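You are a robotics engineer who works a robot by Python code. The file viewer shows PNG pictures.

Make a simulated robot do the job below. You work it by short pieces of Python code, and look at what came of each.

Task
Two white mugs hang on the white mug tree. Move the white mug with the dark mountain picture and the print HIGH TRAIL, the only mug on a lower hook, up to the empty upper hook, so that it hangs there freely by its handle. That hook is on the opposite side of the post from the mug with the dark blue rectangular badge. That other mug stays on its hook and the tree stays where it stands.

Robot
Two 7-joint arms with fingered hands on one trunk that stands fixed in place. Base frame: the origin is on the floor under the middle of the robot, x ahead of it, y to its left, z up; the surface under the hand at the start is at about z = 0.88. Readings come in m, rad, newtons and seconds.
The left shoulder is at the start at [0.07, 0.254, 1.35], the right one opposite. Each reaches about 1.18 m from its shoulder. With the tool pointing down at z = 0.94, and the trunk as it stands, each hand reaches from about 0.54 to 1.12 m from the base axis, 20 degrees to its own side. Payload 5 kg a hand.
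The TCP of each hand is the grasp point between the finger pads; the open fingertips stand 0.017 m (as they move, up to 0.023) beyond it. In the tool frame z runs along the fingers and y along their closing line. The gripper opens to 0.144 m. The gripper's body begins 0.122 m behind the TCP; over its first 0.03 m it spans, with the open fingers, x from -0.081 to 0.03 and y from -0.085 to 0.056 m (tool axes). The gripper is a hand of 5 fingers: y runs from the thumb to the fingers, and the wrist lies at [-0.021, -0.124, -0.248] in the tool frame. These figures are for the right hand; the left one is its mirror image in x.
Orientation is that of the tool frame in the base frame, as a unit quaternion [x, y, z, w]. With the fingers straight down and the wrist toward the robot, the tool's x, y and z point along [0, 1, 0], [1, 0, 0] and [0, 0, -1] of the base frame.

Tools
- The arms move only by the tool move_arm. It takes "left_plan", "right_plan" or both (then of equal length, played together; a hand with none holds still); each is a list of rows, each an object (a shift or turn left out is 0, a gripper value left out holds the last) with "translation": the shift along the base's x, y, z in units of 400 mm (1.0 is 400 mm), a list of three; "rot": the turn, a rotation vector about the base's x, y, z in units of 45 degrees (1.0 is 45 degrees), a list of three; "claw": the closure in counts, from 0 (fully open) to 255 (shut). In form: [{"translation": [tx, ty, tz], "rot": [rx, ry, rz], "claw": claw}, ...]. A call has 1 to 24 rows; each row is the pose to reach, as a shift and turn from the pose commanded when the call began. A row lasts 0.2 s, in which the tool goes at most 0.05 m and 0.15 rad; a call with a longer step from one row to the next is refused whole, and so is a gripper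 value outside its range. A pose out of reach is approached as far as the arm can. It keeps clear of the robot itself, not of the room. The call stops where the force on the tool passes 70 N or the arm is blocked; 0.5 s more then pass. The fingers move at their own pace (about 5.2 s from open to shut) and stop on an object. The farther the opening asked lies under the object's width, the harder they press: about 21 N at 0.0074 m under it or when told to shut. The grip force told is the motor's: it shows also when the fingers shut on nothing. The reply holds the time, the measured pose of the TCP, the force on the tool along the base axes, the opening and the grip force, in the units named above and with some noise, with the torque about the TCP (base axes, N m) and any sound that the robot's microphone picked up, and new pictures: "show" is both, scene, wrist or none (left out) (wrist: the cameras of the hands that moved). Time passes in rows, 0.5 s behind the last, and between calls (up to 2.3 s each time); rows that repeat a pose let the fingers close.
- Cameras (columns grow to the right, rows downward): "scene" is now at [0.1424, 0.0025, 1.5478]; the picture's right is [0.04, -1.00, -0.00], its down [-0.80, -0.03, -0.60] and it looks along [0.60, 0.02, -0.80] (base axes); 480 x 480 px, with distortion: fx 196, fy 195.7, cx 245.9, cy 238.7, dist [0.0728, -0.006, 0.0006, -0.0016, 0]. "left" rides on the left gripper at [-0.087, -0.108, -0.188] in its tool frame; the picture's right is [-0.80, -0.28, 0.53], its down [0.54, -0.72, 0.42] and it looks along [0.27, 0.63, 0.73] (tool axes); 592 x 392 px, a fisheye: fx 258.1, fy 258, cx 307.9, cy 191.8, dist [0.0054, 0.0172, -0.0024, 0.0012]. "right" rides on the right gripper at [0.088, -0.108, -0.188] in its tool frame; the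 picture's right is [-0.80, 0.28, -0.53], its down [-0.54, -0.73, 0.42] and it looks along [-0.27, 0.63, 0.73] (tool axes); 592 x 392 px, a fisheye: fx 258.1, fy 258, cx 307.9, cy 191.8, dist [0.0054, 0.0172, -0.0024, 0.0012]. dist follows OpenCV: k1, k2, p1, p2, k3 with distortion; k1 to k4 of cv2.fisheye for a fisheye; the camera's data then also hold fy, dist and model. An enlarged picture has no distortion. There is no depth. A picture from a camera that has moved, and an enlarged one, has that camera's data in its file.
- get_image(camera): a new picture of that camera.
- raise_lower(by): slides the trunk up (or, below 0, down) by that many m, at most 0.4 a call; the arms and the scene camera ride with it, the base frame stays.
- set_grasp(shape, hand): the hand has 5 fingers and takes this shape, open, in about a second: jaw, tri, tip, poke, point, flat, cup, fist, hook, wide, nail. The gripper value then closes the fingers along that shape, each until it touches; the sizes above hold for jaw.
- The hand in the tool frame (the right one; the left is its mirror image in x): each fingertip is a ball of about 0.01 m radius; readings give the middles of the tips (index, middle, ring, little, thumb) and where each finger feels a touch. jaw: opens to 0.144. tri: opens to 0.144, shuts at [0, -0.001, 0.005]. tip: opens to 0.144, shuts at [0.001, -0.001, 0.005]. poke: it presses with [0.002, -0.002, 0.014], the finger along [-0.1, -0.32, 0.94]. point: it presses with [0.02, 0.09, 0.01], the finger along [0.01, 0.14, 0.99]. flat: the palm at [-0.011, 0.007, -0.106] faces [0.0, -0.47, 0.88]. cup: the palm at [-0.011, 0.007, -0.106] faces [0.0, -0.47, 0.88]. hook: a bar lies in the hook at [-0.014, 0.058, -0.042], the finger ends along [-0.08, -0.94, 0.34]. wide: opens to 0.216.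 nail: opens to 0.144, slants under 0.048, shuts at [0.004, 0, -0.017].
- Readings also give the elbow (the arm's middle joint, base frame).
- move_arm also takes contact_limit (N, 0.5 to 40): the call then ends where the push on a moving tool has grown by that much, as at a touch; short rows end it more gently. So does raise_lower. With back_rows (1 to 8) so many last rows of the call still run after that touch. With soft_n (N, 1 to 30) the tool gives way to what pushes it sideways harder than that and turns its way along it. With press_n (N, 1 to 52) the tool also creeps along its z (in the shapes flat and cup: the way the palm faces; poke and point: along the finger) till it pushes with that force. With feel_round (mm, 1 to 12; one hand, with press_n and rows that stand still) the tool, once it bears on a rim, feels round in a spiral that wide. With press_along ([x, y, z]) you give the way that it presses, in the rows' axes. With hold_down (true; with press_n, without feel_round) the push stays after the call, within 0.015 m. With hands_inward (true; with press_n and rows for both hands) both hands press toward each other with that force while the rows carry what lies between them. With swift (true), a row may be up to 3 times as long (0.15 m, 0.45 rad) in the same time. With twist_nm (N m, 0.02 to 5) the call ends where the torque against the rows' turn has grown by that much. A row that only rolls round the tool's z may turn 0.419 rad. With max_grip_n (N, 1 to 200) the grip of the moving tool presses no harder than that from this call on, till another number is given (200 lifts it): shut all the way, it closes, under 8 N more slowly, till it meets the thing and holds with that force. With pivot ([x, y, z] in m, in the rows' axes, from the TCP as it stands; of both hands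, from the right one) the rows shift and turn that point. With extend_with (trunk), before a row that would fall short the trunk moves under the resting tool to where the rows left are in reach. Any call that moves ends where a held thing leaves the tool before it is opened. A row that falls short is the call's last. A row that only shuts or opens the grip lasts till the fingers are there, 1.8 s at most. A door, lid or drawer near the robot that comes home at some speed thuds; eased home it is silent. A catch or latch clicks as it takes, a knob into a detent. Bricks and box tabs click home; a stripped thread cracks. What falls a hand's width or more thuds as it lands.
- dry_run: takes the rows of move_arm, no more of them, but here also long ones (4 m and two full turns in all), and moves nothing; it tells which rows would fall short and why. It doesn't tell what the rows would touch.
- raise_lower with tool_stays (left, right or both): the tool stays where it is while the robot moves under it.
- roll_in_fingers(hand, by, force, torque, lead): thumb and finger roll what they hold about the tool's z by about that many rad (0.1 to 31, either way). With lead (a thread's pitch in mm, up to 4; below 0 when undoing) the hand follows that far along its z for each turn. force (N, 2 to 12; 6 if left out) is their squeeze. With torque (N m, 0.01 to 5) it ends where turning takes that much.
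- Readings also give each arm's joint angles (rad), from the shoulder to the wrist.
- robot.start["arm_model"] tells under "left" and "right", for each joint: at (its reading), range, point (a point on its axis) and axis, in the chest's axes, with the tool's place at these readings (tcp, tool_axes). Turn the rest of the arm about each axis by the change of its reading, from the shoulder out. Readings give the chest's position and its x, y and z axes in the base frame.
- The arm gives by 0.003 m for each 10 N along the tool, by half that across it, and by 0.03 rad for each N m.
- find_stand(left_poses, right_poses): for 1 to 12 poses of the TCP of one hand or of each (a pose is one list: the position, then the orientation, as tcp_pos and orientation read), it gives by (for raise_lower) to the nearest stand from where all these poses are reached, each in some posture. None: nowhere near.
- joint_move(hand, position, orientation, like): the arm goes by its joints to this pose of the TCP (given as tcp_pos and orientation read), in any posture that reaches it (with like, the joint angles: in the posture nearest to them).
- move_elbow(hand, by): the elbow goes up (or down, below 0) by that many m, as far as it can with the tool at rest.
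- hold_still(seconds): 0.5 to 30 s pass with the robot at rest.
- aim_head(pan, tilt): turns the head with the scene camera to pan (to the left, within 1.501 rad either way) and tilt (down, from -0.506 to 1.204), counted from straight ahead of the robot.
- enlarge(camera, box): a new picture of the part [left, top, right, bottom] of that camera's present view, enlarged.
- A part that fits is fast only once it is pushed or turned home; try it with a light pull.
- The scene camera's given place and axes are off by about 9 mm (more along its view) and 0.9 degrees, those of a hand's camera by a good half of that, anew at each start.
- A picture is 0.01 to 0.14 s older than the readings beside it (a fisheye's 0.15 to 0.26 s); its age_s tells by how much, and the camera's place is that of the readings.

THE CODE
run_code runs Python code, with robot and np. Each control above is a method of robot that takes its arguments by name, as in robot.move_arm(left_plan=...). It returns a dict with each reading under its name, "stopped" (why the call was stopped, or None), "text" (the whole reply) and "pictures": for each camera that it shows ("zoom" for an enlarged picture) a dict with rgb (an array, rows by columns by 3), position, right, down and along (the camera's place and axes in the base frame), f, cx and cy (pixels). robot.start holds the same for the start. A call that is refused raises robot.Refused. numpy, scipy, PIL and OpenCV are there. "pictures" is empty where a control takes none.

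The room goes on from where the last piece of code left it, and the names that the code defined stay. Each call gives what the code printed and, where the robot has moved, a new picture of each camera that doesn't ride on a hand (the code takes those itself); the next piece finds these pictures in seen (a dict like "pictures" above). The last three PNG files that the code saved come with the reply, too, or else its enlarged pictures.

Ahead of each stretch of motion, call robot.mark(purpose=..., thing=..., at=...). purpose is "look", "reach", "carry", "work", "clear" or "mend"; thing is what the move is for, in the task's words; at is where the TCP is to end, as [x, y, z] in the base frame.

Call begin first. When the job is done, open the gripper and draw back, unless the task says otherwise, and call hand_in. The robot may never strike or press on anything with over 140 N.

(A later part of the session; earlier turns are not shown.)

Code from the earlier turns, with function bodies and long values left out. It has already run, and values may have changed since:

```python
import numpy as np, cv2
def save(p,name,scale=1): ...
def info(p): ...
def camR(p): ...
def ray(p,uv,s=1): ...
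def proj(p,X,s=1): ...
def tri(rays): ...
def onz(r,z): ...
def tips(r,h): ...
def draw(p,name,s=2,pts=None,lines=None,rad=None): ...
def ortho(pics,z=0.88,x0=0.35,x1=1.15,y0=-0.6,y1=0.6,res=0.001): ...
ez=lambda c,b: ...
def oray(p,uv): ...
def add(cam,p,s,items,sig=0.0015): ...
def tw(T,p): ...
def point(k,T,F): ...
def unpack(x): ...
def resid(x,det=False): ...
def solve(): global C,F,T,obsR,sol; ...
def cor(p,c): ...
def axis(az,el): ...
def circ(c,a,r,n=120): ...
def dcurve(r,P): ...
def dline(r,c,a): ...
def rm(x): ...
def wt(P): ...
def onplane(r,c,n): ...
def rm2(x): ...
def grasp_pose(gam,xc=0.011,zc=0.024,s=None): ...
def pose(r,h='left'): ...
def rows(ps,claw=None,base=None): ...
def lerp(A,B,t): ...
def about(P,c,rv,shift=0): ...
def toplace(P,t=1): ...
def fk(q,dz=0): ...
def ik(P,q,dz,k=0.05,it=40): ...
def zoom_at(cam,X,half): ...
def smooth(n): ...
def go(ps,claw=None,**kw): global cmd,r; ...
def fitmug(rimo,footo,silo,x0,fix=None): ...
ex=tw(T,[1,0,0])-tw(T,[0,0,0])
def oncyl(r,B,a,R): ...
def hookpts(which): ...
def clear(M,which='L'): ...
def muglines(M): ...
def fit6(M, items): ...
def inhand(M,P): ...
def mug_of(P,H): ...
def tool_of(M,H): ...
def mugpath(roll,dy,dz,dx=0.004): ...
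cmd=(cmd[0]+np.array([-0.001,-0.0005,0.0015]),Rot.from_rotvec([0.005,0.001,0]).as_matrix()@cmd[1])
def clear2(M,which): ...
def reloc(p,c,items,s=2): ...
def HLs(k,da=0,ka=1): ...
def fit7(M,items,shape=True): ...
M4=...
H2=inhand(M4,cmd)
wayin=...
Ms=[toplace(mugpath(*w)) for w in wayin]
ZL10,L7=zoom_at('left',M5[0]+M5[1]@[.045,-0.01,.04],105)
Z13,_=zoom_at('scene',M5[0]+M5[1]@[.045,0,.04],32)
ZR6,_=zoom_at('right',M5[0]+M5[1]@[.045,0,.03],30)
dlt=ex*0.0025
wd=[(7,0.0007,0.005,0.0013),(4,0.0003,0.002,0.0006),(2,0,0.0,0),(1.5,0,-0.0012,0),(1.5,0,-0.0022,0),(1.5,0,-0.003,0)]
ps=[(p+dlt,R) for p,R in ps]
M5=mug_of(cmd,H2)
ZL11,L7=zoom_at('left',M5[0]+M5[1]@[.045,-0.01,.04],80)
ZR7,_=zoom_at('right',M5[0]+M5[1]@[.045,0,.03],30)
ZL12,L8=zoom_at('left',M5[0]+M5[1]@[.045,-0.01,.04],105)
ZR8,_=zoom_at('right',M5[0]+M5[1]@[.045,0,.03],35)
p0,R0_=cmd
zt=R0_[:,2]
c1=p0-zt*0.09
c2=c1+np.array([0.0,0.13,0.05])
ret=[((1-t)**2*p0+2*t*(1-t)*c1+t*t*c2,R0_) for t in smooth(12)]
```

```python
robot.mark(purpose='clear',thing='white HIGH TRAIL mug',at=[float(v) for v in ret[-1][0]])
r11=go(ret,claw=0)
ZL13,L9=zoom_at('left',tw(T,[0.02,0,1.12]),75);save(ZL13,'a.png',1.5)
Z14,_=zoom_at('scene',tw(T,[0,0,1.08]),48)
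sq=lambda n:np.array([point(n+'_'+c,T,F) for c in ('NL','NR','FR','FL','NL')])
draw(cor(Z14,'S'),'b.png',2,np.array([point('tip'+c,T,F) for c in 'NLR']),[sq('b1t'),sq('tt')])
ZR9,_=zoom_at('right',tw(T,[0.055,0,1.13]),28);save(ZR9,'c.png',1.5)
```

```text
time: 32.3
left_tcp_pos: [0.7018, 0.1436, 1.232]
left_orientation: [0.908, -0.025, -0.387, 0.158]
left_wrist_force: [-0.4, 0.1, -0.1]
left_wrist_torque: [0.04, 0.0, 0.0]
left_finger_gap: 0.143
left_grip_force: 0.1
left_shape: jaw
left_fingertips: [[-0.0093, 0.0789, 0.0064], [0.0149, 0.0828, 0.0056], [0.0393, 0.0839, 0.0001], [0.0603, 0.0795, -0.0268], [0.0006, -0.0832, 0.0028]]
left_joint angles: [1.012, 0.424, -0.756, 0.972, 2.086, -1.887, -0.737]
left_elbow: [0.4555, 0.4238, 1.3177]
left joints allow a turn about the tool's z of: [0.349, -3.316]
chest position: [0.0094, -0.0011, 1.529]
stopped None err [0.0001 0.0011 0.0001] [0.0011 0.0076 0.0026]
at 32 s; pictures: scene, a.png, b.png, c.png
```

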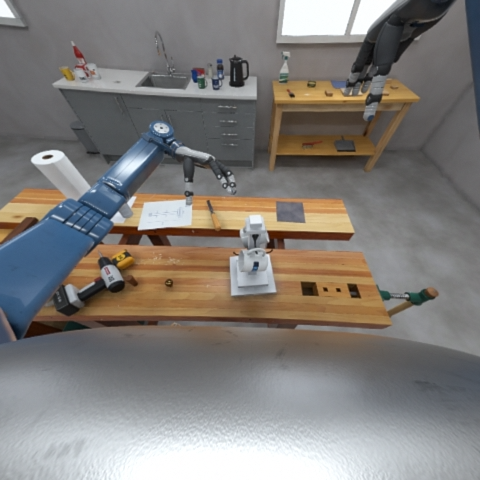

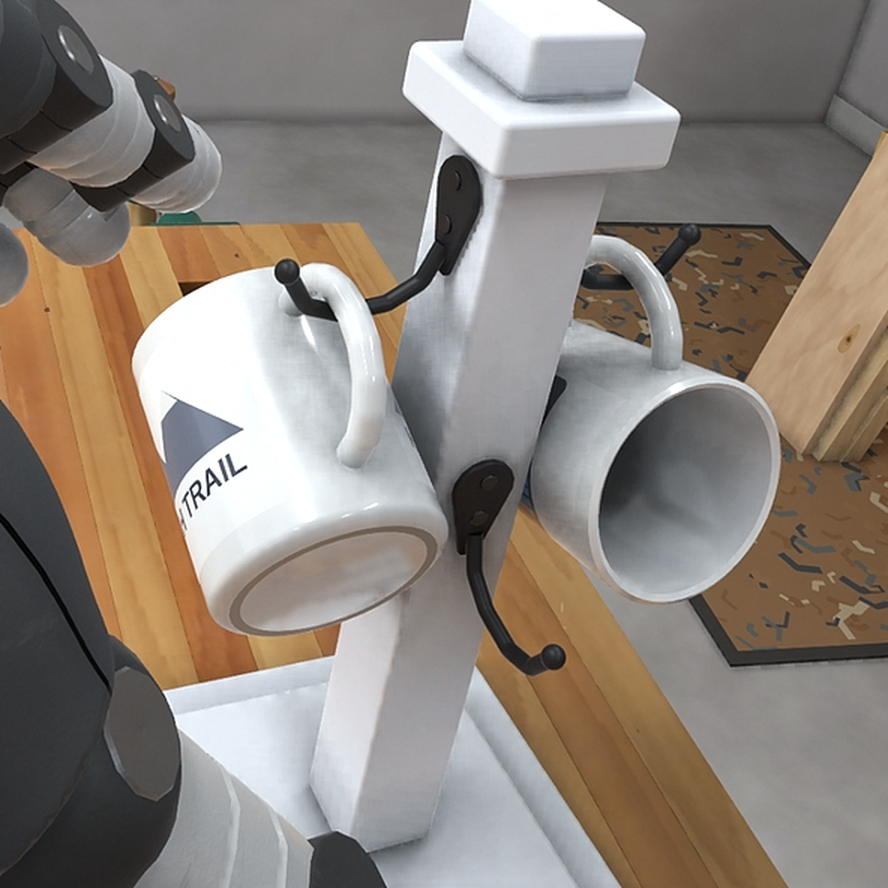

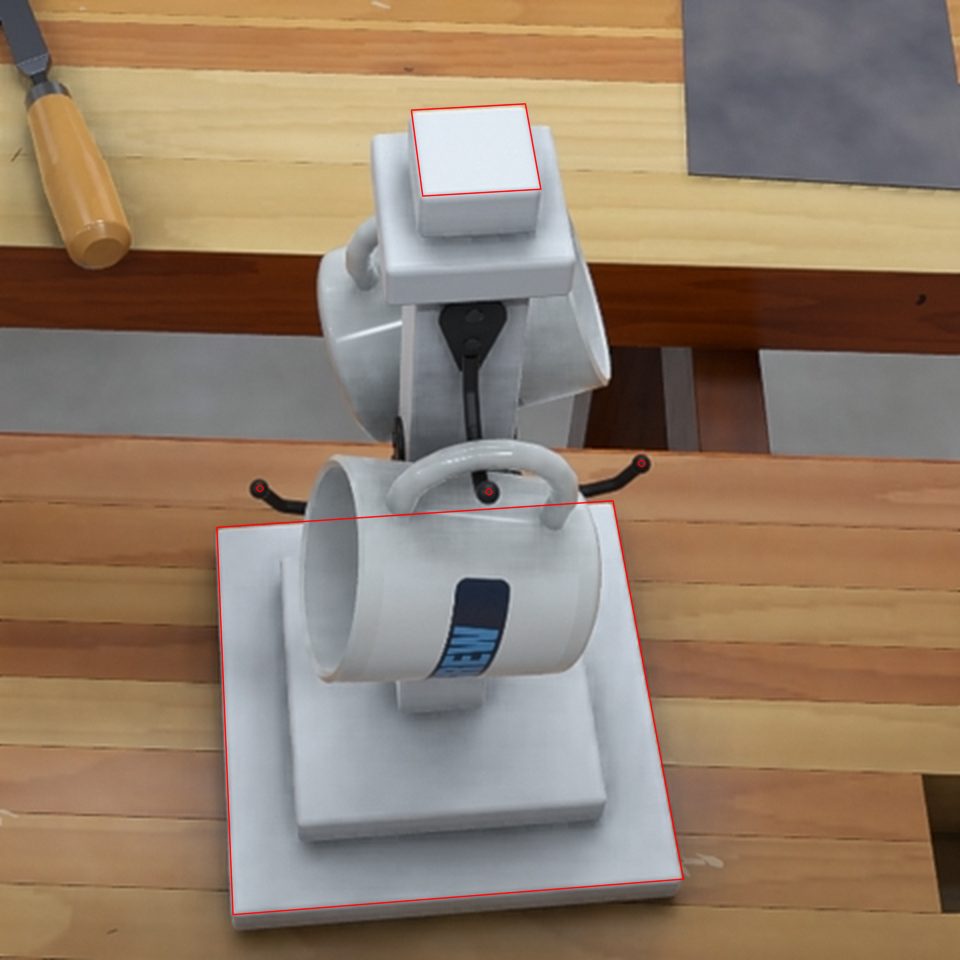

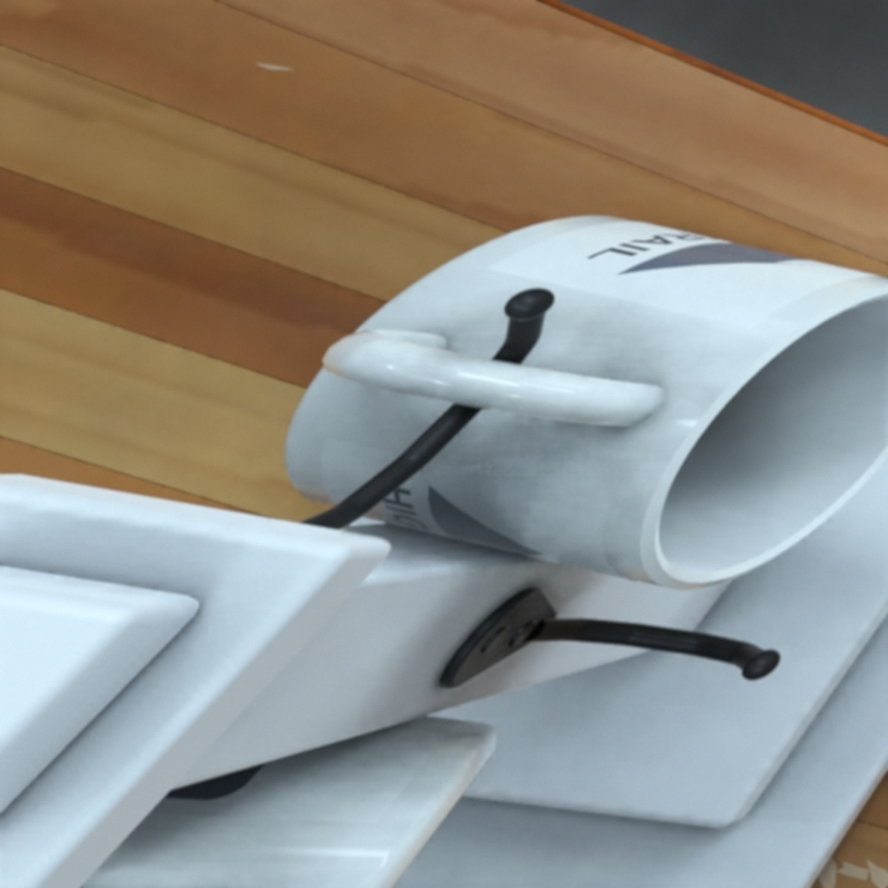

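Request:
hand_in()

```text
Handed in.
```

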